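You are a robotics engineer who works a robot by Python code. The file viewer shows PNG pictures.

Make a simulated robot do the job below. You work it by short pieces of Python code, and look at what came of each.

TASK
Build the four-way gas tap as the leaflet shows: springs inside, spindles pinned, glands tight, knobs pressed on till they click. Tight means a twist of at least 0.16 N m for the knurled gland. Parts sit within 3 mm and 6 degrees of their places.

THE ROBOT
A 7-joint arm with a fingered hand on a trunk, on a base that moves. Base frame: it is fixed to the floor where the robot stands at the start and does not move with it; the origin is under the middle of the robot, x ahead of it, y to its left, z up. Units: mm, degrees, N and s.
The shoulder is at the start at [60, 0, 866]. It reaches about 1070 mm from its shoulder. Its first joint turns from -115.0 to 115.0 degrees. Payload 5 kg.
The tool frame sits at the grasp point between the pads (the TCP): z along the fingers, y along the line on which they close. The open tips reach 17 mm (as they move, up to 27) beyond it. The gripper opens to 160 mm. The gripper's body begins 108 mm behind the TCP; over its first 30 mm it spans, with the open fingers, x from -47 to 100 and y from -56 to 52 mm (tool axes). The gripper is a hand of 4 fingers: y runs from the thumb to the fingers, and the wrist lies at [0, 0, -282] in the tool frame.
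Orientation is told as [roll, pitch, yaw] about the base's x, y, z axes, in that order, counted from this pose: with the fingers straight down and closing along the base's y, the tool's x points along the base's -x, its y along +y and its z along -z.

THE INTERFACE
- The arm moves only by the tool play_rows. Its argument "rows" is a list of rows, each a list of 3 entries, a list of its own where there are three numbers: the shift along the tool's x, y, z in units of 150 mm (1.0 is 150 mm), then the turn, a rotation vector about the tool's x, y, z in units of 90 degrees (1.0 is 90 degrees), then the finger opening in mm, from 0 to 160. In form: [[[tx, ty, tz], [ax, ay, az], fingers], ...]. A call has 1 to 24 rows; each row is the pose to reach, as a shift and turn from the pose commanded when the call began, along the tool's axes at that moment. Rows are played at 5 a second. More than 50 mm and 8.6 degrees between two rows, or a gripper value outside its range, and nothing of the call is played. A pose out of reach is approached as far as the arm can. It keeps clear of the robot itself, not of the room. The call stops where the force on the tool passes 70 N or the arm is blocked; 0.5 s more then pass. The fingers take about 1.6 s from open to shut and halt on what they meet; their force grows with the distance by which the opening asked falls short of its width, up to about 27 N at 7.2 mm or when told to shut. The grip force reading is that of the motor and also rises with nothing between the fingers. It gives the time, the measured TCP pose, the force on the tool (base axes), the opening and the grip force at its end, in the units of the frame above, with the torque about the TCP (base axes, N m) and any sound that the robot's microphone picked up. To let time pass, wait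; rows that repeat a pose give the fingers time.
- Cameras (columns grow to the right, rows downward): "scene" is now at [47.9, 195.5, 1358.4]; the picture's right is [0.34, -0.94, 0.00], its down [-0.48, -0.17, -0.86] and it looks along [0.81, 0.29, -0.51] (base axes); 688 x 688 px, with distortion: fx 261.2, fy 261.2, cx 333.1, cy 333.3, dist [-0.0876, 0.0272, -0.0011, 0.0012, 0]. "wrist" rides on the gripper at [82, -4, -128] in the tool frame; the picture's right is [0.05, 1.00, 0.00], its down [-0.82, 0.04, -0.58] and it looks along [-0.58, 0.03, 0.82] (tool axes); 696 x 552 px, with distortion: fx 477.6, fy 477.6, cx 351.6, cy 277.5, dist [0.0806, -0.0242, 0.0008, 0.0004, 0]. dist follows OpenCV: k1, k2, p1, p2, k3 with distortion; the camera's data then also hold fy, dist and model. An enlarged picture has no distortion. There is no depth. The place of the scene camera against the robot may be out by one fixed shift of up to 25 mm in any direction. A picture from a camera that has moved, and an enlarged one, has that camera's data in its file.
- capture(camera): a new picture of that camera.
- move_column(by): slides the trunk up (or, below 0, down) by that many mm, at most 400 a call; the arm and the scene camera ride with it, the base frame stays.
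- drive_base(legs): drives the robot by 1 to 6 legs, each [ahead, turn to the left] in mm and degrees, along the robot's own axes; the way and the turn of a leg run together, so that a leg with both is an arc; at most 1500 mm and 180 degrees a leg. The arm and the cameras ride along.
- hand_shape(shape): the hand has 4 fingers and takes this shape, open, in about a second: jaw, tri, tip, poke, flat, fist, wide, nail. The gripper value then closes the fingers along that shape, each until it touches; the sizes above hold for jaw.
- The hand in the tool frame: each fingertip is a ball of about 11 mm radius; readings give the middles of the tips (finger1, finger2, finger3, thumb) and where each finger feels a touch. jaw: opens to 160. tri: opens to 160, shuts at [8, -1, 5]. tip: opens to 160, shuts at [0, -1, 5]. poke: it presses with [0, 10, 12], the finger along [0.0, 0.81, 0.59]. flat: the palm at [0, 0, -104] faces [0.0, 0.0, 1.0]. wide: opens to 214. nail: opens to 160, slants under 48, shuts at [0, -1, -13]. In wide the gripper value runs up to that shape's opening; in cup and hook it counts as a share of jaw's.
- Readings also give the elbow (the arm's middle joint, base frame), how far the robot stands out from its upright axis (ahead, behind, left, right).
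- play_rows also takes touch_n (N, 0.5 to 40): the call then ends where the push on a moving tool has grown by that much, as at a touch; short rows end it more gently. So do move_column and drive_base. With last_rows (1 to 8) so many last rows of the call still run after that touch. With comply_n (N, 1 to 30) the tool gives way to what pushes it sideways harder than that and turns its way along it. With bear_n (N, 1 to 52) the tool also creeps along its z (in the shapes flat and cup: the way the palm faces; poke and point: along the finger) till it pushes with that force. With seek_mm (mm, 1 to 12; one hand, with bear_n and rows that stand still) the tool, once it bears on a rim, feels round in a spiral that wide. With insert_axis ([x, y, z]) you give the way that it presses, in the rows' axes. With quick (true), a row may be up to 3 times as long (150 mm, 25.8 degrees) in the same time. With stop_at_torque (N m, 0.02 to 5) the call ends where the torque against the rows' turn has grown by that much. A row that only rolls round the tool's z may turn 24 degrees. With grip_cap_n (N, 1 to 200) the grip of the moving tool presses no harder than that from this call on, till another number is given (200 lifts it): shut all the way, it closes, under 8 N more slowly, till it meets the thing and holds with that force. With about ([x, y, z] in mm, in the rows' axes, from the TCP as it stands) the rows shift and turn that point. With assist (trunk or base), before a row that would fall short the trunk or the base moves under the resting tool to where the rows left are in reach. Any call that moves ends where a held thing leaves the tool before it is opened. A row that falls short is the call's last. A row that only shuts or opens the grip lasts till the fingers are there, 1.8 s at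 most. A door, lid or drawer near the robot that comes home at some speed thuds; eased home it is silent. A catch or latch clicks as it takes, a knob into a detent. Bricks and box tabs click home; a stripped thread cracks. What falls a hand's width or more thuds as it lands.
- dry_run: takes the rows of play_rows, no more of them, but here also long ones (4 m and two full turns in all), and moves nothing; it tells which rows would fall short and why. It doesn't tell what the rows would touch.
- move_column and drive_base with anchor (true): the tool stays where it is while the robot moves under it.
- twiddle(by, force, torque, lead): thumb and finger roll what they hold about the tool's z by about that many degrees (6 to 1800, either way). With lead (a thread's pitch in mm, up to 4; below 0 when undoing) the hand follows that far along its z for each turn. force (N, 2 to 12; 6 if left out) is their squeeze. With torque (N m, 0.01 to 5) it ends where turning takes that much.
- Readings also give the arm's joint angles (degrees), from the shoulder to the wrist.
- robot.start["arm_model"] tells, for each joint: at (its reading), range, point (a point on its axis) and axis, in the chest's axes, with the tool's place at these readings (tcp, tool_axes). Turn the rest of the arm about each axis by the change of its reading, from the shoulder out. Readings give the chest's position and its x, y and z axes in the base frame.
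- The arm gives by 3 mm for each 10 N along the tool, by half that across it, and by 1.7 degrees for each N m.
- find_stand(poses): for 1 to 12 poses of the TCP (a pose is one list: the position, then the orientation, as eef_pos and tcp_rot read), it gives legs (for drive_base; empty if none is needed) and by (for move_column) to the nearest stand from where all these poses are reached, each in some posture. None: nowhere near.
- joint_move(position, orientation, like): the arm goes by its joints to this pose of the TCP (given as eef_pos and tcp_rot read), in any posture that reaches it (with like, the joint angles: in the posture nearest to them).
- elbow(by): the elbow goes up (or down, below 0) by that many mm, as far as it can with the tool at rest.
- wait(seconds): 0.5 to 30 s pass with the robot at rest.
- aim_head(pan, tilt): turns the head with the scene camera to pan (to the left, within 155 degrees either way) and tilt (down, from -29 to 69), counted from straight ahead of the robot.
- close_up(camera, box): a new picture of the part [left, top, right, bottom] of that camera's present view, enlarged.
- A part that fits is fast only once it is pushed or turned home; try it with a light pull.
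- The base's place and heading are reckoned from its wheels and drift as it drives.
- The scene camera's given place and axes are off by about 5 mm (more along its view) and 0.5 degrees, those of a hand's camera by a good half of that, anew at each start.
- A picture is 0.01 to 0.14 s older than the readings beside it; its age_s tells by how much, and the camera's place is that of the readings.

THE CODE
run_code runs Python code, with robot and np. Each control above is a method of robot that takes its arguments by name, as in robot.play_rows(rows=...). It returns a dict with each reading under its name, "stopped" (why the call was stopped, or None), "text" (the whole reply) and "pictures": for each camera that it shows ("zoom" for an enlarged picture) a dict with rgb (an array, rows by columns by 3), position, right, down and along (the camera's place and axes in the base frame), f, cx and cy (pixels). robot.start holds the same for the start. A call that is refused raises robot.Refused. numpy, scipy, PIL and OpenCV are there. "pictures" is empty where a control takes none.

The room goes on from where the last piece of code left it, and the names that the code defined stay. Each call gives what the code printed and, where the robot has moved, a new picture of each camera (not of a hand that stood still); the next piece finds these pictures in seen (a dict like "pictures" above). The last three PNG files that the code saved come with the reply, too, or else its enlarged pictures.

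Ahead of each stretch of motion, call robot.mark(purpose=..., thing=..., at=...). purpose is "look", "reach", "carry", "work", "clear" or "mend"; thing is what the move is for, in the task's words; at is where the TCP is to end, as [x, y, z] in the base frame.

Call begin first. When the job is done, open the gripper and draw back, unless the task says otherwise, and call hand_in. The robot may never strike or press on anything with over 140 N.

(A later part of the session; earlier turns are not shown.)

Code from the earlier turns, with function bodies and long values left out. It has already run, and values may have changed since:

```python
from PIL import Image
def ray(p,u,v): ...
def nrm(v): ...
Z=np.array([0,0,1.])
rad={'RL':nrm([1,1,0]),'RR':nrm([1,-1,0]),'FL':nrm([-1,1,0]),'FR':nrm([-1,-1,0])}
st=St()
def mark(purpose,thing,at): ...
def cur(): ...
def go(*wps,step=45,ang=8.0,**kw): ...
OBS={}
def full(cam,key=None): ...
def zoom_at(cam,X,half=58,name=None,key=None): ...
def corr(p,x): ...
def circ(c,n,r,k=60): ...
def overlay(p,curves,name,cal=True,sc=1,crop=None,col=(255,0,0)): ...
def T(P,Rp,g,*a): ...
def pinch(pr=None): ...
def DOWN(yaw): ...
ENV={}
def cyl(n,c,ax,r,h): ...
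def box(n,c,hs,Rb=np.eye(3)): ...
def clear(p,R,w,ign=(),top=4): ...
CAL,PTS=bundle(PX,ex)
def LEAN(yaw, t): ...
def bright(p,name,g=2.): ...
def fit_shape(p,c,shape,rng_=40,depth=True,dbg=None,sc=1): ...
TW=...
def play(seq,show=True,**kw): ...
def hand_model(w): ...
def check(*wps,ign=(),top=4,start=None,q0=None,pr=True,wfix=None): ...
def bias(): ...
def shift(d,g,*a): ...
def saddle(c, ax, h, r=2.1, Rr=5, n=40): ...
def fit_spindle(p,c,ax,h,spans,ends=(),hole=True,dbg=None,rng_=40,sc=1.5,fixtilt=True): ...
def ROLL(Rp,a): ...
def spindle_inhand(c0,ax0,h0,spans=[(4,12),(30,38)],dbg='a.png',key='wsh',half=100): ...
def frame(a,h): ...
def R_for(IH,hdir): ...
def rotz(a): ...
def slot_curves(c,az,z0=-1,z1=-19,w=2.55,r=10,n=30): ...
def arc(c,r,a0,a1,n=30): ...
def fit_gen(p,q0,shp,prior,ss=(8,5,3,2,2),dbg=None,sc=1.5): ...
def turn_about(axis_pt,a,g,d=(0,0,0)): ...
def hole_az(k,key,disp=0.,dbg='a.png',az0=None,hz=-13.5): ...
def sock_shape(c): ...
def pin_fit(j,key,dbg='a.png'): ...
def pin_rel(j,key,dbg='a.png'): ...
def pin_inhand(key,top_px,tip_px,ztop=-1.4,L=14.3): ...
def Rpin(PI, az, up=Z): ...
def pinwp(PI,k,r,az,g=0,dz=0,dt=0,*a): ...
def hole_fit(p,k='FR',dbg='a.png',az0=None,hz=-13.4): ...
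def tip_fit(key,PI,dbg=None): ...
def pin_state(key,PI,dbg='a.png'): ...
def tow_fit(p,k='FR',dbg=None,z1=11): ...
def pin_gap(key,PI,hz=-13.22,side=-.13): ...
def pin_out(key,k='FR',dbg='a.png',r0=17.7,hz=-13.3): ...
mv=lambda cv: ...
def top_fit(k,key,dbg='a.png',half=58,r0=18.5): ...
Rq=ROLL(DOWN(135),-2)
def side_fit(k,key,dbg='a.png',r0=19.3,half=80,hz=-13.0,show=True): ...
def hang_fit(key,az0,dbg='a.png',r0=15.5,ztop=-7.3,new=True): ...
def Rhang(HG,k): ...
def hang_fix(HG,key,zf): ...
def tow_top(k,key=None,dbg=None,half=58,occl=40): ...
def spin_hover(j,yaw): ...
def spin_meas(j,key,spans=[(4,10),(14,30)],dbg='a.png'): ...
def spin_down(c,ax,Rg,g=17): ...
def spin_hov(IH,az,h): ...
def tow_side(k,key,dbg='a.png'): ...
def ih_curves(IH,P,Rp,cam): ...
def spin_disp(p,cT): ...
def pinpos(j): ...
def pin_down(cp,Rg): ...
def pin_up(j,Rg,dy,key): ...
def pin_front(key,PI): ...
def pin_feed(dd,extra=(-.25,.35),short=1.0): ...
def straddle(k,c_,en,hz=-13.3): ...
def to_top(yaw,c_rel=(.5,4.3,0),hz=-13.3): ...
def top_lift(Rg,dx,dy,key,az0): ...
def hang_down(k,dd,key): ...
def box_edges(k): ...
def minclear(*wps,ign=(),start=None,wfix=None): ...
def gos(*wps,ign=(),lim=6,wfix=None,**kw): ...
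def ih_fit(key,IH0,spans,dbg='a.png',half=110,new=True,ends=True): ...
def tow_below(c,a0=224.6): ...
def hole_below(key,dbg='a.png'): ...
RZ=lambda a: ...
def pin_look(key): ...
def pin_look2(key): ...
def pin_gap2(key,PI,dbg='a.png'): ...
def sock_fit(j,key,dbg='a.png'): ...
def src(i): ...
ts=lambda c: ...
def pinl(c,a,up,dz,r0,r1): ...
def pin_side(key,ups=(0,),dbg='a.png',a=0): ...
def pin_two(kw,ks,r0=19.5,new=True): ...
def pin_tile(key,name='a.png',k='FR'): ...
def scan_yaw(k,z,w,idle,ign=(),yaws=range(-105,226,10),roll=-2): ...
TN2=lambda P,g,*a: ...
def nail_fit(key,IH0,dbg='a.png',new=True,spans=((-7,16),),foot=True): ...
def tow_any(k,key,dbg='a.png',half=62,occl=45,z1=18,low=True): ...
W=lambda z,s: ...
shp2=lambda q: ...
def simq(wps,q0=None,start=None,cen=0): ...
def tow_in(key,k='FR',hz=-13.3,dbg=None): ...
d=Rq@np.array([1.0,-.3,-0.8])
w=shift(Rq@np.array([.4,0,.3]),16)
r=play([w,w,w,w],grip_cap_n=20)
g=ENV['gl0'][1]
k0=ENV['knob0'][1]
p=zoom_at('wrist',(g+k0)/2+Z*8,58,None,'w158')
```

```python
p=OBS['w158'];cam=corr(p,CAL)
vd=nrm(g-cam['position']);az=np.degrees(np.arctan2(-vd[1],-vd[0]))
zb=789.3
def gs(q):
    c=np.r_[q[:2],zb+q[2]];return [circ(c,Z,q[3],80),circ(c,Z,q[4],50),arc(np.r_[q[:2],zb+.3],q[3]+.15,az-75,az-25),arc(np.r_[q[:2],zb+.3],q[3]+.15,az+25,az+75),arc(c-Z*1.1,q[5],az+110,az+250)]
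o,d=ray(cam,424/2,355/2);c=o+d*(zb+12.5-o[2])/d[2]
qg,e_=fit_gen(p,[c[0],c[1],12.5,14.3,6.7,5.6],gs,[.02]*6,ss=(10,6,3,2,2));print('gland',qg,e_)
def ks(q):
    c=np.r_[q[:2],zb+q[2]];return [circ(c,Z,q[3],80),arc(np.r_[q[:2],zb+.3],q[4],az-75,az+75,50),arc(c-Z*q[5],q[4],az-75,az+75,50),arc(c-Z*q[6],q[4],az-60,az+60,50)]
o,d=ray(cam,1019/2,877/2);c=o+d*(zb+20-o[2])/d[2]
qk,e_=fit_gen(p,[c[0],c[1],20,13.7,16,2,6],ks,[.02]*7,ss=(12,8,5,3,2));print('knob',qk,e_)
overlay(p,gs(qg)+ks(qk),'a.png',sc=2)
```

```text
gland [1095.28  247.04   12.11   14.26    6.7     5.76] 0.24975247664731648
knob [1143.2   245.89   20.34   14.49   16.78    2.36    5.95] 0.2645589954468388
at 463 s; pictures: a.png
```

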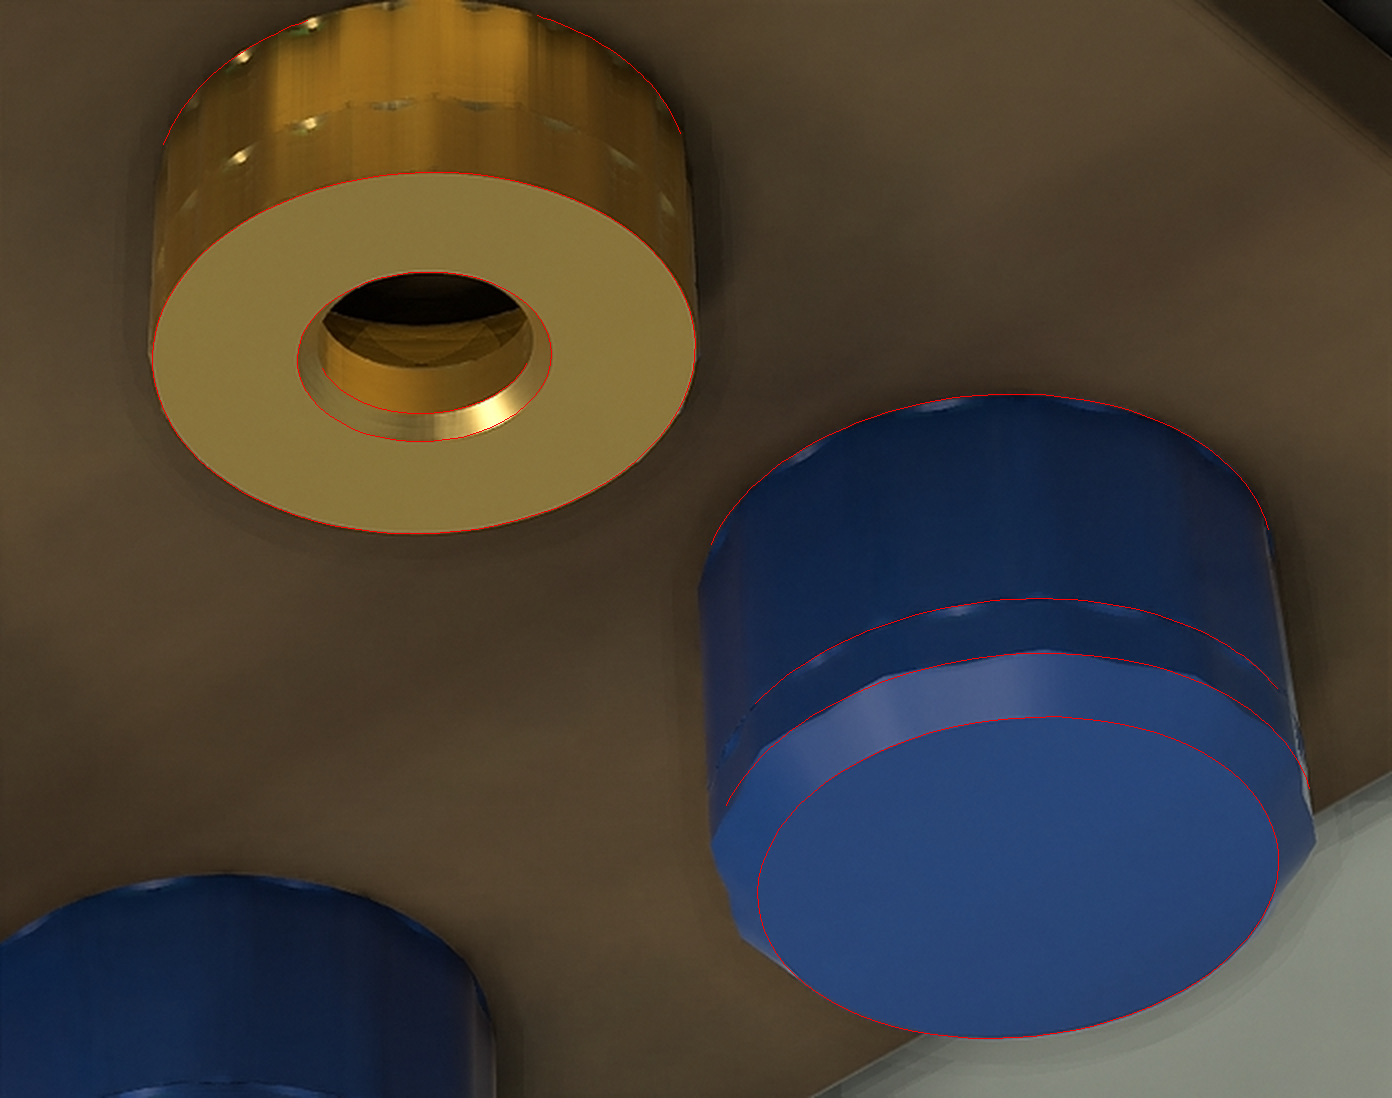

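```python
for j in range(4):
    cyl(f'gl{j}',ENV[f'gl{j}'][1],Z,14.5,12);cyl(f'knob{j}',ENV[f'knob{j}'][1],Z,17,20)
st.idle=125;P0,_=pinch(cur())
RqL=ROLL(DOWN(-45),-2)
wps=[T(P0,Rq,34),T(P0+Z*50,Rq,34),T([990,372,940],ROLL(DOWN(120),-2),34),T([1015,400,945],ROLL(DOWN(50),-2),34),T([1040,425,945],ROLL(DOWN(-10),-2),34),T([1066,446,942],ROLL(DOWN(-42),-2),36),T(TW['RL']+rad['RL']*3+Z*43.5,RqL,36)]
q=check(*wps,ign=('pinFR','towFR'),top=6)
check(T(TW['RL']+rad['RL']*3-Z*13,RqL,36),start=wps[-1][:2],q0=q,top=8)
```

```text
clear [(3.1, 'wall', 'cam', 70), (8.4, 'SFR', 'fingertip', 2), (11.6, 'armFR', 'fingernail', 0), (11.8, 'towRL', 'f3', 0), (12.9, 'SRL', 'f3', 0), (13.3, 'nozFR', 'thumbnail', 0)] of 70 | arm (41.9, 'wall') q [  3.  46.  31.  70. -50.  87. 128.] margin 44 ikerr 0.0
clear [(3.1, 'wall', 'cam', 0), (5.7, 'towRL', 'fingertip', 6), (6.3, 'pinRL', 'thumbtip', 7), (9.5, 'leaflet', 'box', 7), (10.7, 'SRL', 'fingertip', 1), (11.4, 'armRL', 'fingernail', 7), (11.9, 'towFR', 'f3', 7), (13.3, 'SFR', 'f3', 5)] of 7 | arm (37.7, 'wall') q [  2.  49.  31.  71. -50.  81. 133.] margin 39 ikerr 0.0
at 463 s; pictures: none, as the robot has not moved
```

```python
RqL=ROLL(DOWN(-46),3)
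wps=[T(P0,Rq,34),T(P0+Z*50,Rq,34),T([990,372,940],ROLL(DOWN(120),-1),34),T([1012,398,946],DOWN(50),34),T([1036,422,946],ROLL(DOWN(-10),2),34),T([1062,442,944],ROLL(DOWN(-43),3),36),T(TW['RL']+rad['RL']*2.5+Z*43.5,RqL,36)]
q=check(*wps,ign=('pinFR','towFR'),top=6)
check(T(TW['RL']+rad['RL']*2.5-Z*15,RqL,36),start=wps[-1][:2],q0=q,top=8)
st.idle=95;print(clear(*T(TW['RL']+rad['RL']*2.5-Z*15,RqL,22)[:2],22,('towRL','pinRL'),6));st.idle=125
C_,r_,nm=hand_model(30);print([(C_[i].round(),r_[i]) for i in range(len(nm)) if nm[i] in('cam','box')])
```

```text
clear [(8.4, 'SFR', 'fingertip', 2), (11.6, 'armFR', 'fingernail', 0), (11.8, 'towRL', 'f3', 0), (12.9, 'SRL', 'f3', 0), (13.3, 'nozFR', 'thumbnail', 0), (13.4, 'wall', 'cam', 74)] of 74 | arm (63.6, 'wall') q [  7.  42.  33.  76. -45.  79. 131.] margin 41 ikerr 0.0
clear [(5.7, 'pinRL', 'thumbtip', 7), (5.9, 'towFR', 'f1', 7), (6.1, 'towRL', 'fingertip', 5), (6.9, 'armRL', 'fingernail', 7), (10.9, 'SFR', 'f1', 3), (11.1, 'SRL', 'fingertip', 1), (11.2, 'hub', 'fingertip', 7), (13.4, 'wall', 'cam', 0)] of 7 | arm (55.9, 'wall') q [  6.  47.  32.  77. -45.  72. 136.] margin 36 ikerr 0.0
[(5.9, 'towFR', 'f1'), (7.2, 'armRL', 'fingernail'), (8.4, 'towbRL', 'fingernail'), (10.9, 'SFR', 'f1'), (11.8, 'SRL', 'fingertip'), (13.3, 'nutRL', 'thumbnail')]
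[(array([  95.,   -4., -137.]), np.float64(22.0)), (array([  65.,   -4., -135.]), np.float64(12.0)), (array([ -55.,    0., -138.]), np.float64(13.0)), (array([ -70.,    0., -138.]), np.float64(13.0))]
at 463 s; pictures: none, as the robot has not moved
```

```python
RqL=ROLL(DOWN(-45),3);wps[-1]=T(TW['RL']+rad['RL']*2.5+Z*43.5,RqL,36)
mark('clear','pin',P0+Z*50)
r=go(*wps[:2])
try: side_fit('FR','w159',half=70,hz=-13.3,dbg='b.png')
except Exception as ex_: print(ex_)
mark('reach','first pin, to press it fully home',TW['RL']+rad['RL']*2.5-Z*14)
r=gos(*wps[2:],lim=8)
c_,x_,en=side_fit('RL','w160',half=70,hz=-13.3);print(tow_in('w160','RL'))
```

```text
t=466.0 pinch=[985.97 364.03 921.06] z=[ 0.03  0.03 -1.  ] x=[-0.71  0.71 -0.  ] err=[ 1.12 -0.02 -0.9 ] F=[-0.79  0.15 -0.6 ] w=33.7 gf=0.1
tower [1.03 1.   1.16] 0.25 pin r, az [12.47  3.13] 0.25 | end in pinch frame [-0.39 -9.36 48.27] tower axis in pinch frame [ 0.31  3.08 48.75]
t=471.8 pinch=[1078.    454.5   927.89] z=[ 0.04  0.04 -1.  ] x=[ 0.71 -0.71 -0.  ] err=[ 0.23 -1.58 -0.21] F=[-0.16  0.47  0.2 ] w=36.1 gf=0.1
tower [-0.   -0.27 -1.12] 0.45 pin r, az [15.64  3.31] 0.17 | end in pinch frame [ -1.99 -10.72  58.38] tower axis in pinch frame [-1.05  4.87 57.53]
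(array([1075.94,  454.16,  883.14]), array([-1.18,  4.84, 57.87]), 0.3)
at 472 s; pictures: scene, wrist, b.png, a.png
```

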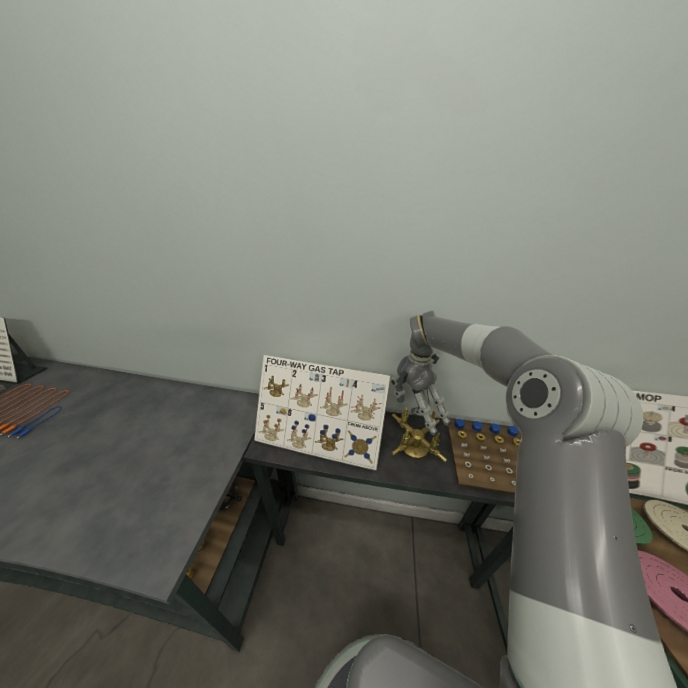

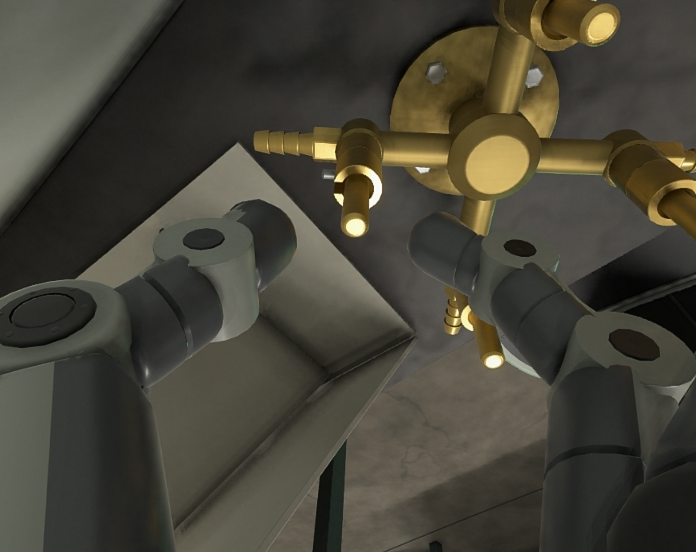

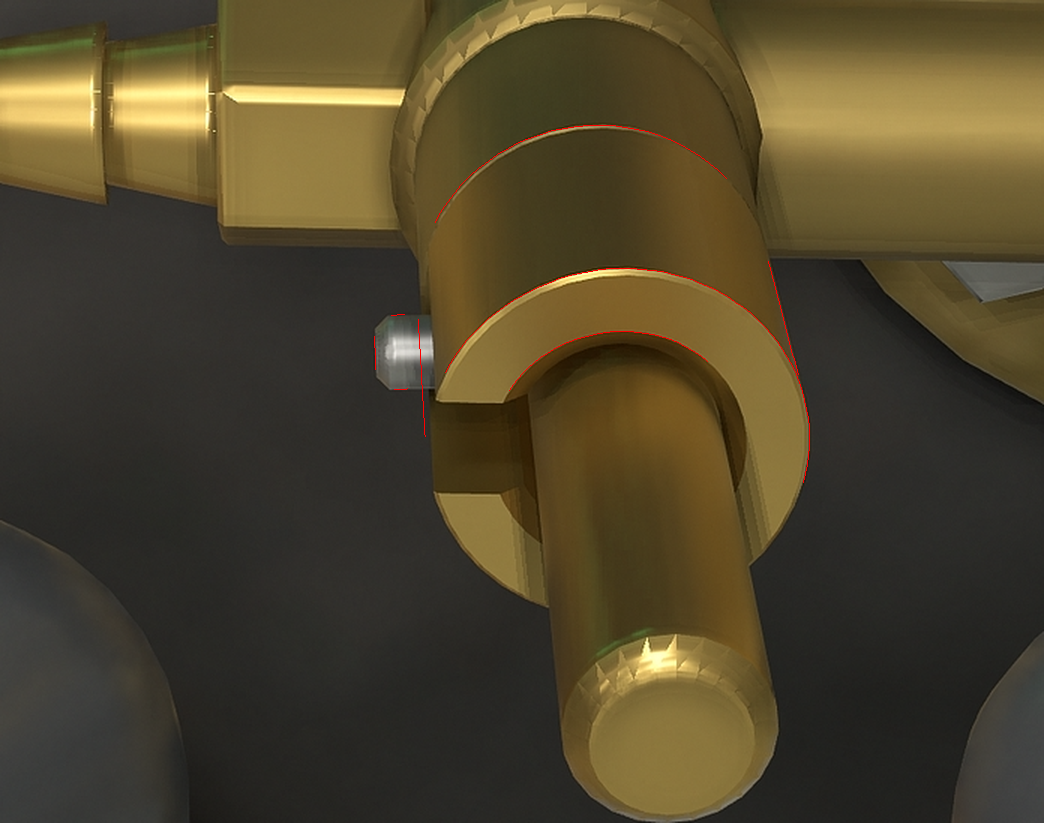

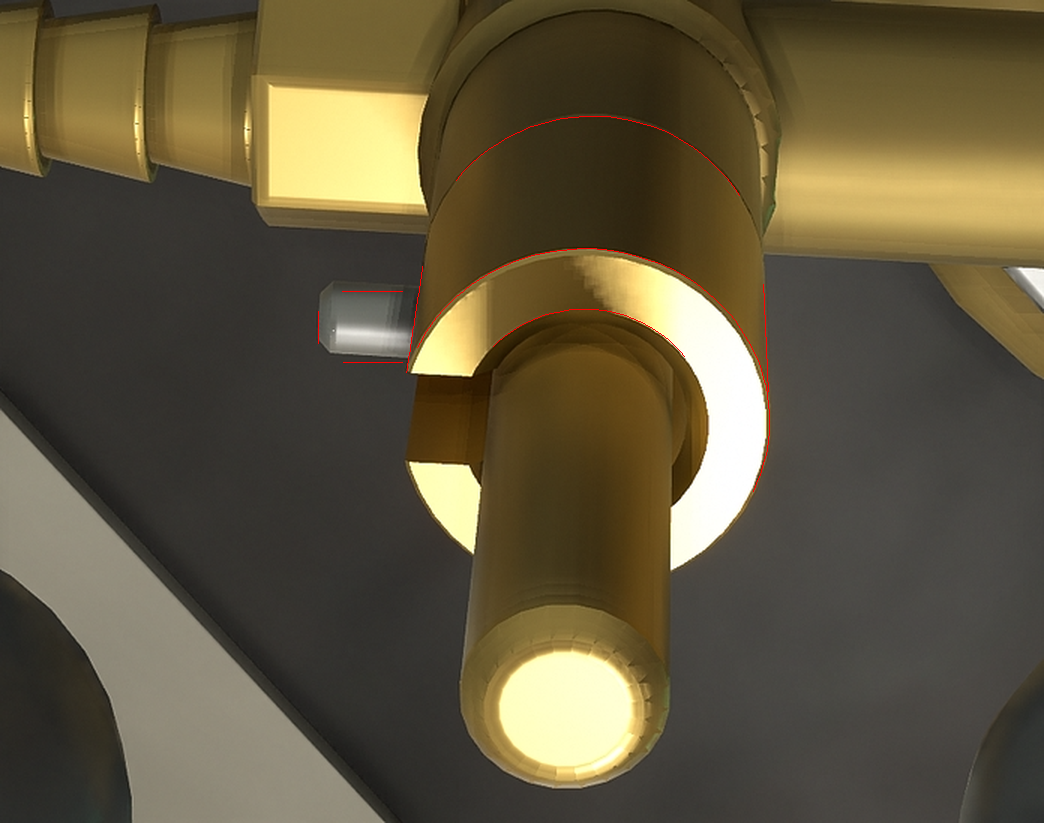

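```python
P,Rp=pinch();a=tow_in('w160','RL')[1]
d=Rp@np.array([a[0]-.4,a[1]-2.7,a[2]+1.0])
r=go(shift(d+Z*22,36,14),shift(d,36,8),touch_n=4)
c_,x_,en=side_fit('RL','w161',half=80,hz=-13.3);print(tow_in('w161','RL'))
```

```text
t=474.6 pinch=[1077.25  456.92  868.03] z=[ 0.04  0.04 -1.  ] x=[ 0.71 -0.71  0.  ] err=[-0.13 -1.04 -1.17] F=[-0.25 -0.13 -0.9 ] w=36.1 gf=0.2
tower [-0.43  0.48 -1.17] 0.48 pin r, az [19.75  3.78] 0.01 | end in pinch frame [ -1.02 -17.09  -1.18] tower axis in pinch frame [ 0.33  2.59 -2.24]
(array([1075.6 ,  454.85,  883.36]), array([ 0.3 ,  2.52, -2.17]), 0.49)
at 475 s; pictures: scene, wrist, a.png
```

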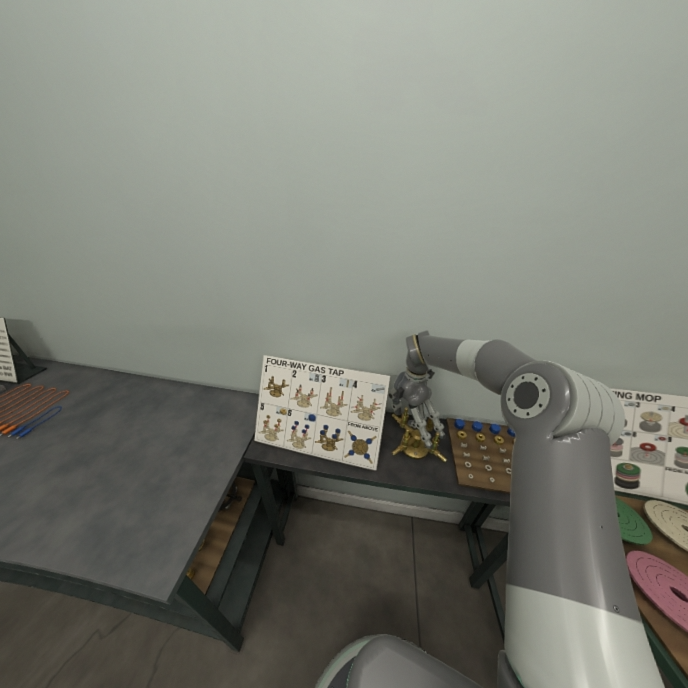

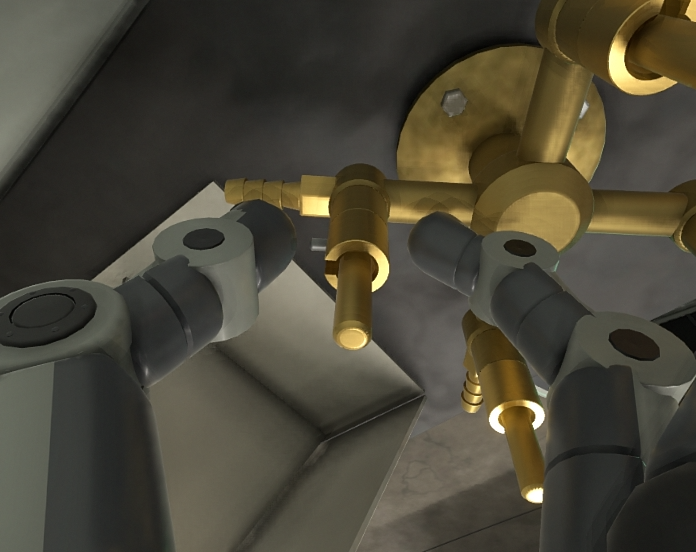

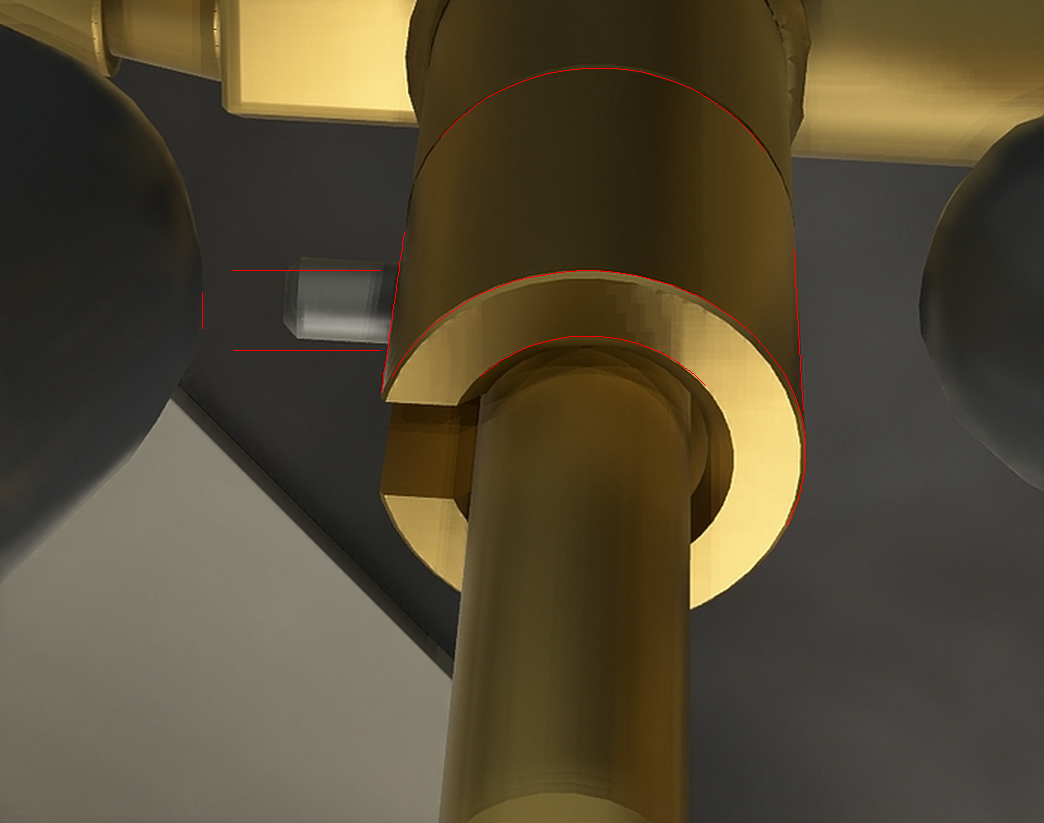

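```python
d=RqL@np.array([.1,0,-0.9])
mark('work','pin into the spindle',cur()[0]+d)
w=shift(d,16)
r=play([shift(d,32),w,w,w],grip_cap_n=20)
print(r.get('heard'),st.r['fingertips'])
p=zoom_at('wrist',TW['RL']-Z*6+rad['RL']*4,80,None,'w162');bright(p,'a.png',1.6)
```

```text
t=480.6 pinch=[1076.84  456.64  868.23] z=[ 0.04  0.04 -1.  ] x=[ 0.7  -0.71  0.  ] err=[-0.57 -1.21 -1.87] F=[-2.96 -1.36 -1.1 ] w=22.1 gf=19.7
   | mean force: [-1.94, -1.98, -1.39]
   | touch: [-, [0.9, 11.2, 6.2], -, [0.3, -11.1, 2.9]]
None [[30.5, 93.8, 5.9], [0.4, 19.8, 4.4], [-30.4, 94.0, 4.5], [0.3, -20.9, 2.9]]
at 481 s; pictures: scene, wrist, a.png
```

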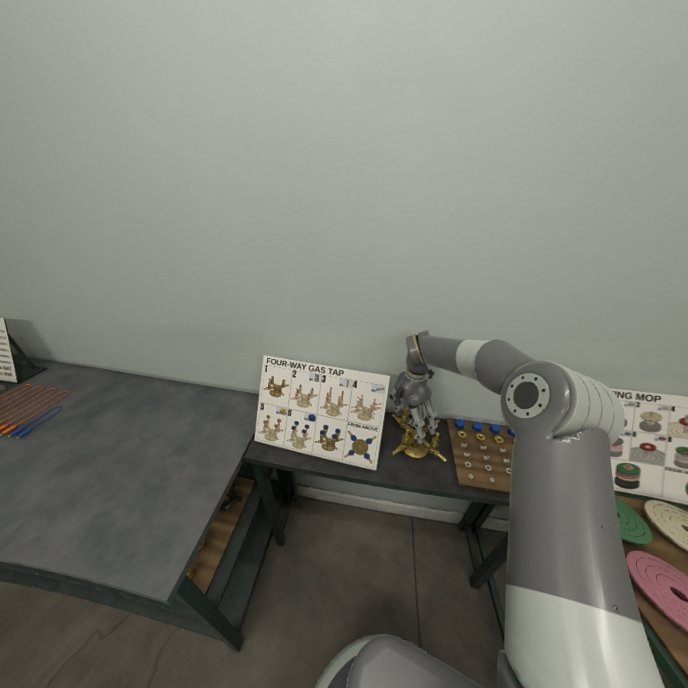

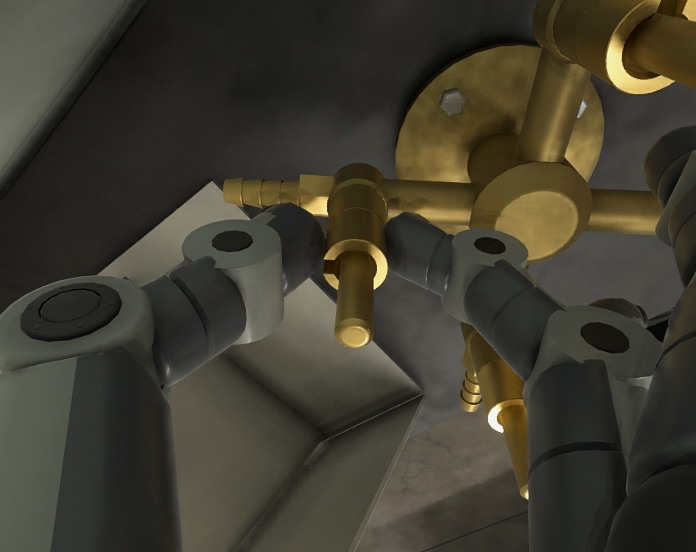

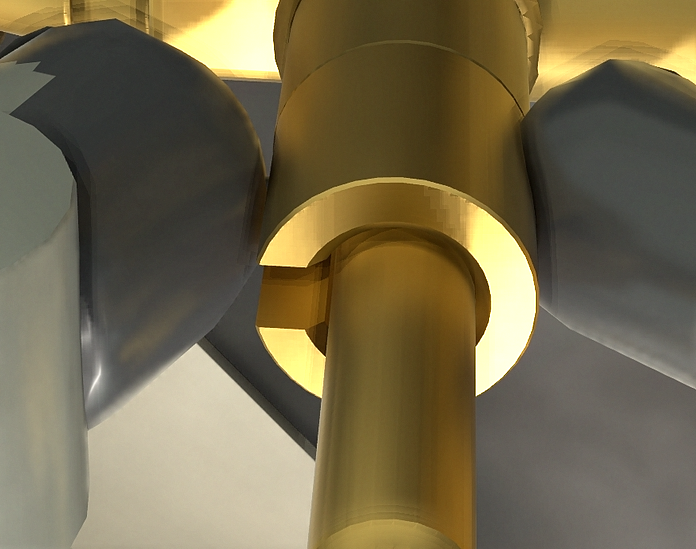

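```python
cyl('pinRL',TW['RL']+Z*-13.3,rad['RL'],2,13.5)
yaws=list(range(-105,226,5))
def scan(P,w1,w2,ign,Rf=lambda y:DOWN(y),yaws=yaws):
    out={};old=st.idle
    for y in yaws:
        m=[]
        for w,idle in((w1,95),(w2,125)):
            st.idle=idle;p,R,_=T(P,Rf(y),w);m.append(clear(p,R,w,ign,1)[0])
        out[y]=min(m)
    st.idle=old;return out
for k in TW: cyl('G'+k,TW[k]-Z*7,Z,14.5,14)
S={k:scan(TW[k]+Z*1,27,36,('G'+k,'S'+k,'tow'+k,'pin'+k)) for k in TW}
for k in TW: ENV.pop('G'+k)
SG={j:scan(ENV[f'gl{j}'][1]+Z*14.8,27,38,(f'gl{j}','board','table')) for j in range(4)}
for y in yaws:
    print(y,' | '.join(f"{k} {S[k][y][0]:5.1f} {S[k][y][1][:7]:7s}" for k in S),' || ',' | '.join(f"{SG[j][y][0]:5.1f} {SG[j][y][1][:6]:6s}" for j in (0,1,3)))
```

```text
RL  -2.1 leaflet | RR   3.8 GFR      ||  -13.8 knob0  | -13.8 knob1  | -13.8 knob3 
-85 FR  13.7 SRR     | FL  13.8 SRL     | RL  -7.4 leaflet | RR  -3.4 GFR      ||  -13.2 knob0  | -13.2 knob1  | -13.2 knob3 
-80 FR  14.4 SRR     | FL  14.4 SRL     | RL -12.6 leaflet | RR -10.2 GFR      ||  -11.9 knob0  | -11.9 knob1  | -11.9 knob3 
-75 FR  16.1 SRR     | FL  16.2 SRL     | RL -13.3 GFL     | RR -13.2 GFR      ||  -11.6 knob0  | -11.6 knob1  | -11.6 knob3 
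-70 FR  18.8 SRR     | FL  18.8 SRL     | RL -16.2 SFL     | RR -16.1 SFR      ||  -10.7 crA1   | -10.7 crA2   |  -9.5 knob3 
-65 FR  22.2 SRR     | FL  22.3 SRL     | RL -11.0 GFL     | RR -10.9 GFR      ||   -9.3 crA1   |  -9.3 crA2   |  -8.8 mop   
-60 FR  22.4 hub     | FL  25.8 leaflet | RL -15.0 SFR     | RR  -5.4 GFR      ||   -3.8 knob0  |  -3.8 knob1  |  -8.3 mop   
-55 FR  22.1 hub     | FL  20.5 leaflet | RL  -8.4 SFR     | RR   1.6 GFR      ||   -0.7 knob0  |  -0.7 knob1  |  -1.4 mop   
-50 FR  22.0 hub     | FL  15.3 leaflet | RL   2.3 SFR     | RR   8.6 GFR      ||   -4.5 wall   |  -2.8 wall   |   0.4 wall  
-45 FR  22.1 hub     | FL  10.2 leaflet | RL   8.7 wall    | RR   8.8 wall     ||  -10.2 wall   |  -8.6 wall   |  -5.4 wall  
-40 FR  22.0 hub     | FL   5.4 leaflet | RL   2.1 SFR     | RR   3.6 wall     ||  -15.5 wall   | -13.8 wall   | -10.6 wall  
-35 FR  22.1 hub     | FL   1.1 leaflet | RL  -8.5 SFR     | RR  -1.0 wall     ||  -20.1 wall   | -18.5 wall   | -15.2 wall  
-30 FR  22.4 hub     | FL  -5.4 GFR     | RL -14.9 SFR     | RR  -5.1 wall     ||  -24.1 wall   | -22.5 wall   | -19.3 wall  
-25 FR  22.2 SFL     | FL -11.0 GFR     | RL -11.1 GRR     | RR  -8.4 wall     ||  -27.5 wall   | -25.9 wall   | -22.6 wall  
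-20 FR  18.8 SFL     | FL -16.2 SFR     | RL -16.2 SRR     | RR -11.1 wall     ||  -30.2 wall   | -28.6 wall   | -25.3 wall  
-15 FR  16.1 SFL     | FL -13.2 GFR     | RL -13.3 wall    | RR -13.2 wall     ||  -32.2 wall   | -30.6 wall   | -27.4 wall  
-10 FR  14.4 SFL     | FL -10.2 GFR     | RL -14.6 wall    | RR -14.5 wall     ||  -33.5 wall   | -31.9 wall   | -28.7 wall  
-5 FR  13.7 SFL     | FL  -3.4 GFR     | RL -15.1 wall    | RR -15.0 wall     ||  -34.1 wall   | -32.5 wall   | -29.2 wall  
0 FR  13.8 SFL     | FL   1.0 leaflet | RL -15.0 wall    | RR -14.9 wall     ||  -34.0 wall   | -32.3 wall   | -29.1 wall  
5 FR  13.7 SFL     | FL  -3.4 GFR     | RL -14.1 wall    | RR -14.0 wall     ||  -33.1 wall   | -31.5 wall   | -28.2 wall  
10 FR  14.4 SFL     | FL -10.2 GFR     | RL -12.6 wall    | RR -12.5 wall     ||  -31.5 wall   | -29.9 wall   | -26.6 wall  
15 FR  16.1 SFL     | FL -13.2 GFR     | RL -13.2 GRR     | RR -10.2 wall     ||  -29.2 wall   | -27.6 wall   | -24.4 wall  
20 FR  18.8 SFL     | FL -16.2 SFR     | RL -16.2 SRR     | RR  -7.2 wall     ||  -26.3 wall   | -24.6 wall   | -21.4 wall  
25 FR  22.2 SFL     | FL -11.0 GFR     | RL -10.9 GRR     | RR  -3.6 wall     ||  -22.6 wall   | -21.0 wall   | -17.7 wall  
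30 FR  26.0 towbFR  | FL -15.0 SRR     | RL  -5.4 GRR     | RR   0.7 wall     ||  -18.3 wall   | -16.7 wall   | -13.5 wall  
35 FR  26.0 towbFR  | FL -12.0 leaflet | RL  -5.3 wall    | RR  -5.2 wall     ||  -24.3 wall   | -22.7 wall   | -19.4 wall  
40 FR  22.8 GRR     | FL -16.8 leaflet | RL -12.3 wall    | RR -12.2 wall     ||  -31.2 wall   | -29.6 wall   | -26.4 wall  
45 FR  15.8 GRR     | FL -13.4 leaflet | RL -18.4 wall    | RR -18.3 wall     ||  -37.4 wall   | -35.8 wall   | -32.5 wall  
50 FR   8.5 GRR     | FL  -7.5 leaflet | RL -23.8 wall    | RR -23.7 wall     ||  -42.7 wall   | -41.1 wall   | -37.9 wall  
55 FR   1.5 GRR     | FL  -8.5 SRR     | RL -28.2 wall    | RR -28.1 wall     ||  -47.2 wall   | -45.6 wall   | -42.3 wall  
60 FR  -5.5 GRR     | FL -14.9 SRR     | RL -31.8 wall    | RR -31.7 wall     ||  -50.8 wall   | -49.2 wall   | -45.9 wall  
65 FR -11.0 GRR     | FL -11.1 GRL     | RL -34.5 wall    | RR -34.4 wall     ||  -53.4 wall   | -51.8 wall   | -48.6 wall  
70 FR -16.2 SRR     | FL -16.3 SRL     | RL -36.2 wall    | RR -36.1 wall     ||  -55.1 wall   | -53.5 wall   | -50.3 wall  
75 FR -13.2 GRR     | FL -13.2 GRL     | RL -36.9 wall    | RR -36.8 wall     ||  -55.9 wall   | -54.2 wall   | -51.0 wall  
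80 FR -10.1 GRR     | FL -10.2 GRL     | RL -36.7 wall    | RR -36.6 wall     ||  -55.6 wall   | -54.0 wall   | -50.8 wall  
85 FR  -3.3 GRR     | FL  -3.4 GRL     | RL -35.5 wall    | RR -35.4 wall     ||  -54.5 wall   | -52.8 wall   | -49.6 wall  
90 FR   3.8 GRR     | FL   3.8 GRL     | RL -33.3 wall    | RR -33.2 wall     ||  -52.3 wall   | -50.7 wall   | -47.4 wall  
95 FR  -3.4 GRR     | FL  -3.5 GRL     | RL -35.5 wall    | RR -35.4 wall     ||  -54.5 wall   | -52.8 wall   | -49.6 wall  
100 FR -10.2 GRR     | FL -10.3 GRL     | RL -36.7 wall    | RR -36.6 wall     ||  -55.6 wall   | -54.0 wall   | -50.8 wall  
105 FR -13.2 GRR     | FL -13.3 GRL     | RL -36.9 wall    | RR -36.8 wall     ||  -55.9 wall   | -54.2 wall   | -51.0 wall  
110 FR -16.1 SRR     | FL -16.2 SRL     | RL -36.2 wall    | RR -36.1 wall     ||  -55.1 wall   | -53.5 wall   | -50.3 wall  
115 FR -10.9 GRR     | FL -11.0 GRL     | RL -34.5 wall    | RR -34.4 wall     ||  -53.4 wall   | -51.8 wall   | -48.6 wall  
120 FR -15.0 SRL     | FL  -5.4 GRL     | RL -31.8 wall    | RR -31.7 wall     ||  -50.8 wall   | -49.2 wall   | -45.9 wall  
125 FR  -8.4 SRL     | FL  -5.8 leaflet | RL -28.2 wall    | RR -28.1 wall     ||  -47.2 wall   | -45.6 wall   | -42.3 wall  
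130 FR   2.3 SRL     | FL -11.1 leaflet | RL -23.8 wall    | RR -23.7 wall     ||  -42.7 wall   | -41.1 wall   | -37.9 wall  
135 FR   9.8 GRL     | FL -13.6 leaflet | RL -18.4 wall    | RR -18.3 wall     ||  -37.4 wall   | -35.8 wall   | -32.5 wall  
140 FR   2.1 SRL     | FL -12.4 leaflet | RL -12.3 wall    | RR -12.2 wall     ||  -31.2 wall   | -29.6 wall   | -26.4 wall  
145 FR  -8.5 SRL     | FL -13.7 leaflet | RL  -5.3 wall    | RR  -5.2 wall     ||  -24.3 wall   | -22.7 wall   | -19.4 wall  
150 FR -14.9 SRL     | FL -13.4 leaflet | RL   2.3 wall    | RR  -5.5 GRL      ||  -16.6 wall   | -15.0 wall   | -11.7 wall  
155 FR -11.0 GFL     | FL -13.7 leaflet | RL  10.4 leaflet | RR -11.1 GRL      ||   -8.9 nozRR  |  -8.7 knob0  |  -8.7 knob2 
160 FR -16.2 SFL     | FL -12.9 leaflet | RL  11.7 leaflet | RR -16.2 SRL      ||   -6.0 nutRR  |  -9.3 knob0  |  -9.3 knob2 
165 FR -13.2 GFL     | FL -12.7 leaflet | RL  10.7 leaflet | RR -13.2 GRL      ||  -12.8 nutRR  |  -7.4 knob0  |  -7.4 knob2 
170 FR -10.2 GFL     | FL  -6.1 leaflet | RL   8.3 leaflet | RR -10.1 GRL      ||  -17.6 nutRR  |  -4.1 knob0  |  -4.1 knob2 
175 FR  -3.4 GFL     | FL -11.9 leaflet | RL   5.5 leaflet | RR  -3.3 GRL      ||  -18.8 towbRR |   1.1 knob0  |   1.1 knob2 
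180 FR   3.9 GFL     | FL -13.7 leaflet | RL   2.6 leaflet | RR   3.8 GRL      ||  -12.5 towbRR |   1.7 wall   |   1.8 gl2   
185 FR  -3.4 GFL     | FL -13.7 leaflet | RL  -0.6 leaflet | RR  -3.5 GRL      ||   -5.7 nozRR  |   1.8 wall   |   2.2 gl2   
190 FR -10.2 GFL     | FL -13.6 leaflet | RL  -3.9 leaflet | RR -10.3 GRL      ||  -11.4 nozRR  |   2.4 wall   |   0.2 gl1   
195 FR -13.2 GFL     | FL -13.1 leaflet | RL  -7.7 leaflet | RR -13.2 GRL      ||  -11.6 nutRR  |   3.3 crB0   |  -2.2 gl1   
200 FR -16.2 SFL     | FL -12.4 leaflet | RL -11.7 leaflet | RR -16.2 SRL      ||  -17.5 nutRR  |   1.7 crA0   |  -1.0 gl1   
205 FR -11.0 GFL     | FL  -4.9 leaflet | RL -13.5 leaflet | RR -10.9 GRL      ||  -18.8 towbRR |  -6.6 crA0   |  -6.6 crA2  
210 FR  -5.4 GFL     | FL   2.5 leaflet | RL  -6.9 leaflet | RR -15.0 SFL      ||   -9.4 towbRR | -10.7 crA0   | -10.7 crA2  
215 FR   1.6 GFL     | FL   9.7 leaflet | RL  -1.3 leaflet | RR  -8.4 SFL      ||    0.3 towbRR | -10.7 crA0   | -10.7 crA2  
220 FR   8.6 GFL     | FL  16.7 leaflet | RL   4.8 leaflet | RR   2.3 SFL      ||    6.5 knob0  |  -8.3 crA0   |  -8.3 crA2  
225 FR  15.8 GFL     | FL  16.2 leaflet | RL  -2.5 leaflet | RR   9.8 GFL      ||    3.6 knob0  |  -0.4 crA0   |  -0.4 crA2
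at 481 s; pictures: none, as the robot has not moved
```

```python
def scan2(P,ign,yaws,w=38,roll=0,lean=0):
    out={};old=st.idle
    for y in yaws:
        R_=ROLL(LEAN(y,lean),roll)
        st.idle=125;p,R,_=T(P,R_,w);a=clear(p,R,w,ign,1)[0]
        st.idle=95;p,R,_=T(P+Z*14,R_,27);b=clear(p,R,27,ign,1)[0]
        out[y]=(a,b)
    st.idle=old;return out
for j in range(4):
    ign=tuple(f'gl{i}' for i in range(j+1))+('board','table')
    o=scan2(ENV[f'gl{j}'][1]+Z*14.8,ign,range(180,226,5))
    print(j);[print('  ',y,v) for y,v in o.items()]
pw=full('wrist','w163');cw=corr(pw,CAL)
for px in ((215,181),(424,396),(322,439),(215,346),(178,530)):
    o,d=ray(cw,*px);print(px,o+d*(785-o[2])/d[2])
print(ENV['leaflet'][1:])
```

```text
0
   180 ((-12.5, 'towbRR', 'f1'), (-14.1, 'armRR', 'f1'))
   185 ((-1.9, 'towbRR', 'f1'), (-9.4, 'nozRR', 'f3in'))
   190 ((-4.0, 'nutRR', 'f3'), (-15.9, 'nozRR', 'f3in'))
   195 ((-11.6, 'nutRR', 'f3'), (-14.2, 'nozRR', 'f3in'))
   200 ((-17.5, 'nutRR', 'f3'), (-16.5, 'towbRR', 'f3'))
   205 ((-18.8, 'towbRR', 'f3'), (-16.9, 'towbRR', 'f3'))
   210 ((-9.4, 'towbRR', 'f3'), (-9.3, 'towbRR', 'f3'))
   215 ((0.3, 'towbRR', 'f3'), (0.6, 'armRR', 'f3'))
   220 ((6.5, 'knob0', 'thumbtip'), (9.0, 'knob0', 'thumbtip'))
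   225 ((3.6, 'knob0', 'thumb'), (7.0, 'knob0', 'thumbtip'))
1
   180 ((1.7, 'wall', 'box'), (1.7, 'wall', 'box'))
   185 ((1.8, 'wall', 'box'), (1.8, 'wall', 'box'))
   190 ((2.4, 'wall', 'box'), (2.4, 'wall', 'box'))
   195 ((3.6, 'wall', 'box'), (3.6, 'wall', 'box'))
   200 ((5.3, 'wall', 'box'), (5.3, 'wall', 'box'))
   205 ((7.5, 'wall', 'box'), (4.2, 'crA0', 'f1in'))
   210 ((10.1, 'wall', 'box'), (3.3, 'crA0', 'f1in'))
   215 ((9.3, 'knob1', 'thumbtip'), (3.3, 'crA0', 'f1in'))
   220 ((6.5, 'knob1', 'thumbtip'), (3.7, 'crA0', 'f1in'))
   225 ((3.6, 'knob1', 'thumb'), (7.0, 'knob1', 'thumbtip'))
2
   180 ((2.6, 'gl3', 'thumb'), (3.3, 'wall', 'box'))
   185 ((3.0, 'gl3', 'thumb'), (3.4, 'wall', 'box'))
   190 ((3.9, 'gl3', 'thumb'), (4.0, 'wall', 'box'))
   195 ((5.2, 'gl3', 'thumb'), (5.2, 'wall', 'box'))
   200 ((6.9, 'wall', 'box'), (6.9, 'wall', 'box'))
   205 ((9.1, 'gl3', 'thumb'), (4.2, 'crA1', 'f1in'))
   210 ((10.2, 'crB0', 'f3'), (3.3, 'crA1', 'f1in'))
   215 ((9.3, 'knob2', 'thumbtip'), (3.3, 'crA1', 'f1in'))
   220 ((6.5, 'knob2', 'thumbtip'), (3.7, 'crA1', 'f1in'))
   225 ((3.6, 'knob2', 'thumb'), (7.0, 'knob2', 'thumbtip'))
3
   180 ((4.7, 'knob1', 'f3'), (4.9, 'wall', 'box'))
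   185 ((5.0, 'wall', 'box'), (5.0, 'wall', 'box'))
   190 ((5.7, 'wall', 'box'), (5.7, 'wall', 'box'))
   195 ((6.8, 'wall', 'box'), (6.8, 'wall', 'box'))
   200 ((8.5, 'wall', 'box'), (8.5, 'crA2', 'f1in'))
   205 ((10.7, 'wall', 'box'), (4.2, 'crA2', 'f1in'))
   210 ((10.2, 'crB1', 'f3'), (3.3, 'crA2', 'f1in'))
   215 ((9.3, 'knob3', 'thumbtip'), (3.3, 'crA2', 'f1in'))
   220 ((6.5, 'knob3', 'thumbtip'), (3.7, 'crA2', 'f1in'))
   225 ((3.6, 'knob3', 'thumb'), (7.0, 'knob3', 'thumbtip'))
(215, 181) [1111.3   518.12  785.  ]
(424, 396) [921.57 535.81 785.  ]
(322, 439) [933.11 619.81 785.  ]
(215, 346) [1042.28  606.05  785.  ]
(178, 530) [926.57 801.18 785.  ]
(array([1012.4 ,  739.73,  911.5 ]), array([[ 0.49,  0.07, -0.87],
       [-0.03,  1.  ,  0.06],
       [ 0.87, -0.  ,  0.49]]), array([152.1, 212. ,   1.5]))
at 481 s; pictures: none, as the robot has not moved
```

```python
box('gusset',[1040,609,900],[62,2,120],rotz(-5))
st.idle=125;P0,_=pinch(cur())
def glpos(j): return np.r_[ENV[f'gl{j}'][1][:2],802.]
RG=ROLL(DOWN(219),1)
wps=[T(P0,RqL,34),T(P0+Z*52,RqL,34),T([1062,442,944],ROLL(DOWN(-43),3),36),T([1036,415,948],ROLL(DOWN(-5),2),36),T([1020,380,950],DOWN(60),36),T([1020,335,950],DOWN(130),36),T([1055,285,945],DOWN(190),36),T(glpos(0)+[-3,3,125],RG,36),T(glpos(0)+Z*32,RG,36)]
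q=check(*wps,ign=('pinRL','towRL'),top=7)
check(T(glpos(0)+Z*2.8,RG,36),start=wps[-1][:2],q0=q,top=7)
```

```text
clear [(6.7, 'towFR', 'f1', 0), (7.3, 'armRL', 'fingernail', 0), (9.2, 'SRL', 'fingertip', 3), (9.3, 'towRR', 'f3', 111), (11.7, 'SFR', 'f1', 0), (12.0, 'towbRL', 'fingernail', 0), (12.4, 'armRR', 'f3', 112)] of 112 | arm (31.7, 'wall') q [  31.   64.   57.   67.  -78.   87. -141.] margin 27 ikerr 0.0
clear [(-0.4, 'board', 'fingernail', 3), (4.3, 'gl0', 'fingertip', 3), (7.0, 'knob0', 'thumbtip', 3), (7.6, 'table', 'fingernail', 3), (7.8, 'towbRR', 'f3', 3), (8.7, 'armRR', 'f3', 1), (9.3, 'towRR', 'f3', 0)] of 3 | arm (31.5, 'wall') q [  31.   67.   56.   68.  -79.   84. -139.] margin 32 ikerr 0.0
at 481 s; pictures: none, as the robot has not moved
```

```python
mark('clear','pin',P0+Z*52)
r=go(*wps[:2])
try: side_fit('RL','w164',half=70,hz=-13.3,dbg='b.png')
except Exception as ex_: print(ex_)
mark('reach','gland',glpos(0))
r=gos(*wps[2:],lim=7);print(r['joint angles'])
def gl_shape(c,az,span=180):
    return [arc(c,14.3,az-span,az+span,80),circ(c,Z,6.72,50),arc(c-Z*1.1,5.75,az+115,az+245)]
def gl_fit(g,key,dbg='a.png',half=75,span=180,depth=True):
    p=zoom_at('wrist',g,half,None,key);cam=corr(p,CAL);vd=nrm(g-cam['position']);az=np.degrees(np.arctan2(-vd[1],-vd[0]))
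    sh=(lambda c:gl_shape(c,az)) if span>=180 else (lambda c:[arc(c,14.3,az-span,az+span,40),arc(c,14.3,az+180-span,az+180+span,40)]+gl_shape(c,az)[1:])
    c,u,e,s=fit_shape(p,g,sh,60,depth=depth,dbg=dbg,sc=1.5);P,Rp=pinch(p['tcp']);print('gland top',c,'d',c-g,round(e,2),'in pinch frame',Rp.T@(c-P));return c
cg=gl_fit(glpos(0),'w165')
```

```text
t=482.5 pinch=[1077.53  456.6   921.27] z=[ 0.04  0.04 -1.  ] x=[ 0.71 -0.71 -0.  ] err=[ 0.12 -1.26 -0.83] F=[-0.57 -0.45 -0.9 ] w=34.0 gf=0.0
tower [-0.13  0.32 -1.34] 0.53 pin r, az [12.92  2.39] 0.2 | end in pinch frame [-0.3  -7.48 51.81] tower axis in pinch frame [ 0.25  5.41 51.1 ]
t=491.1 pinch=[1094.05  245.34  832.75] z=[ 0.01 -0.01 -1.  ] x=[-0.78 -0.63 -0.  ] err=[-0.91  0.07 -1.25] F=[-0.66 -0.73  0.8 ] w=35.7 gf=0.1
[31.1, 64.8, 56.5, 67.5, -77.1, 86.3, -140.3]
gland top [1093.86  246.54  802.44] d [-1.1   1.27  0.44] 0.25 in pinch frame [-0.59  1.51 30.3 ]
at 491 s; pictures: scene, wrist, b.png, a.png
```

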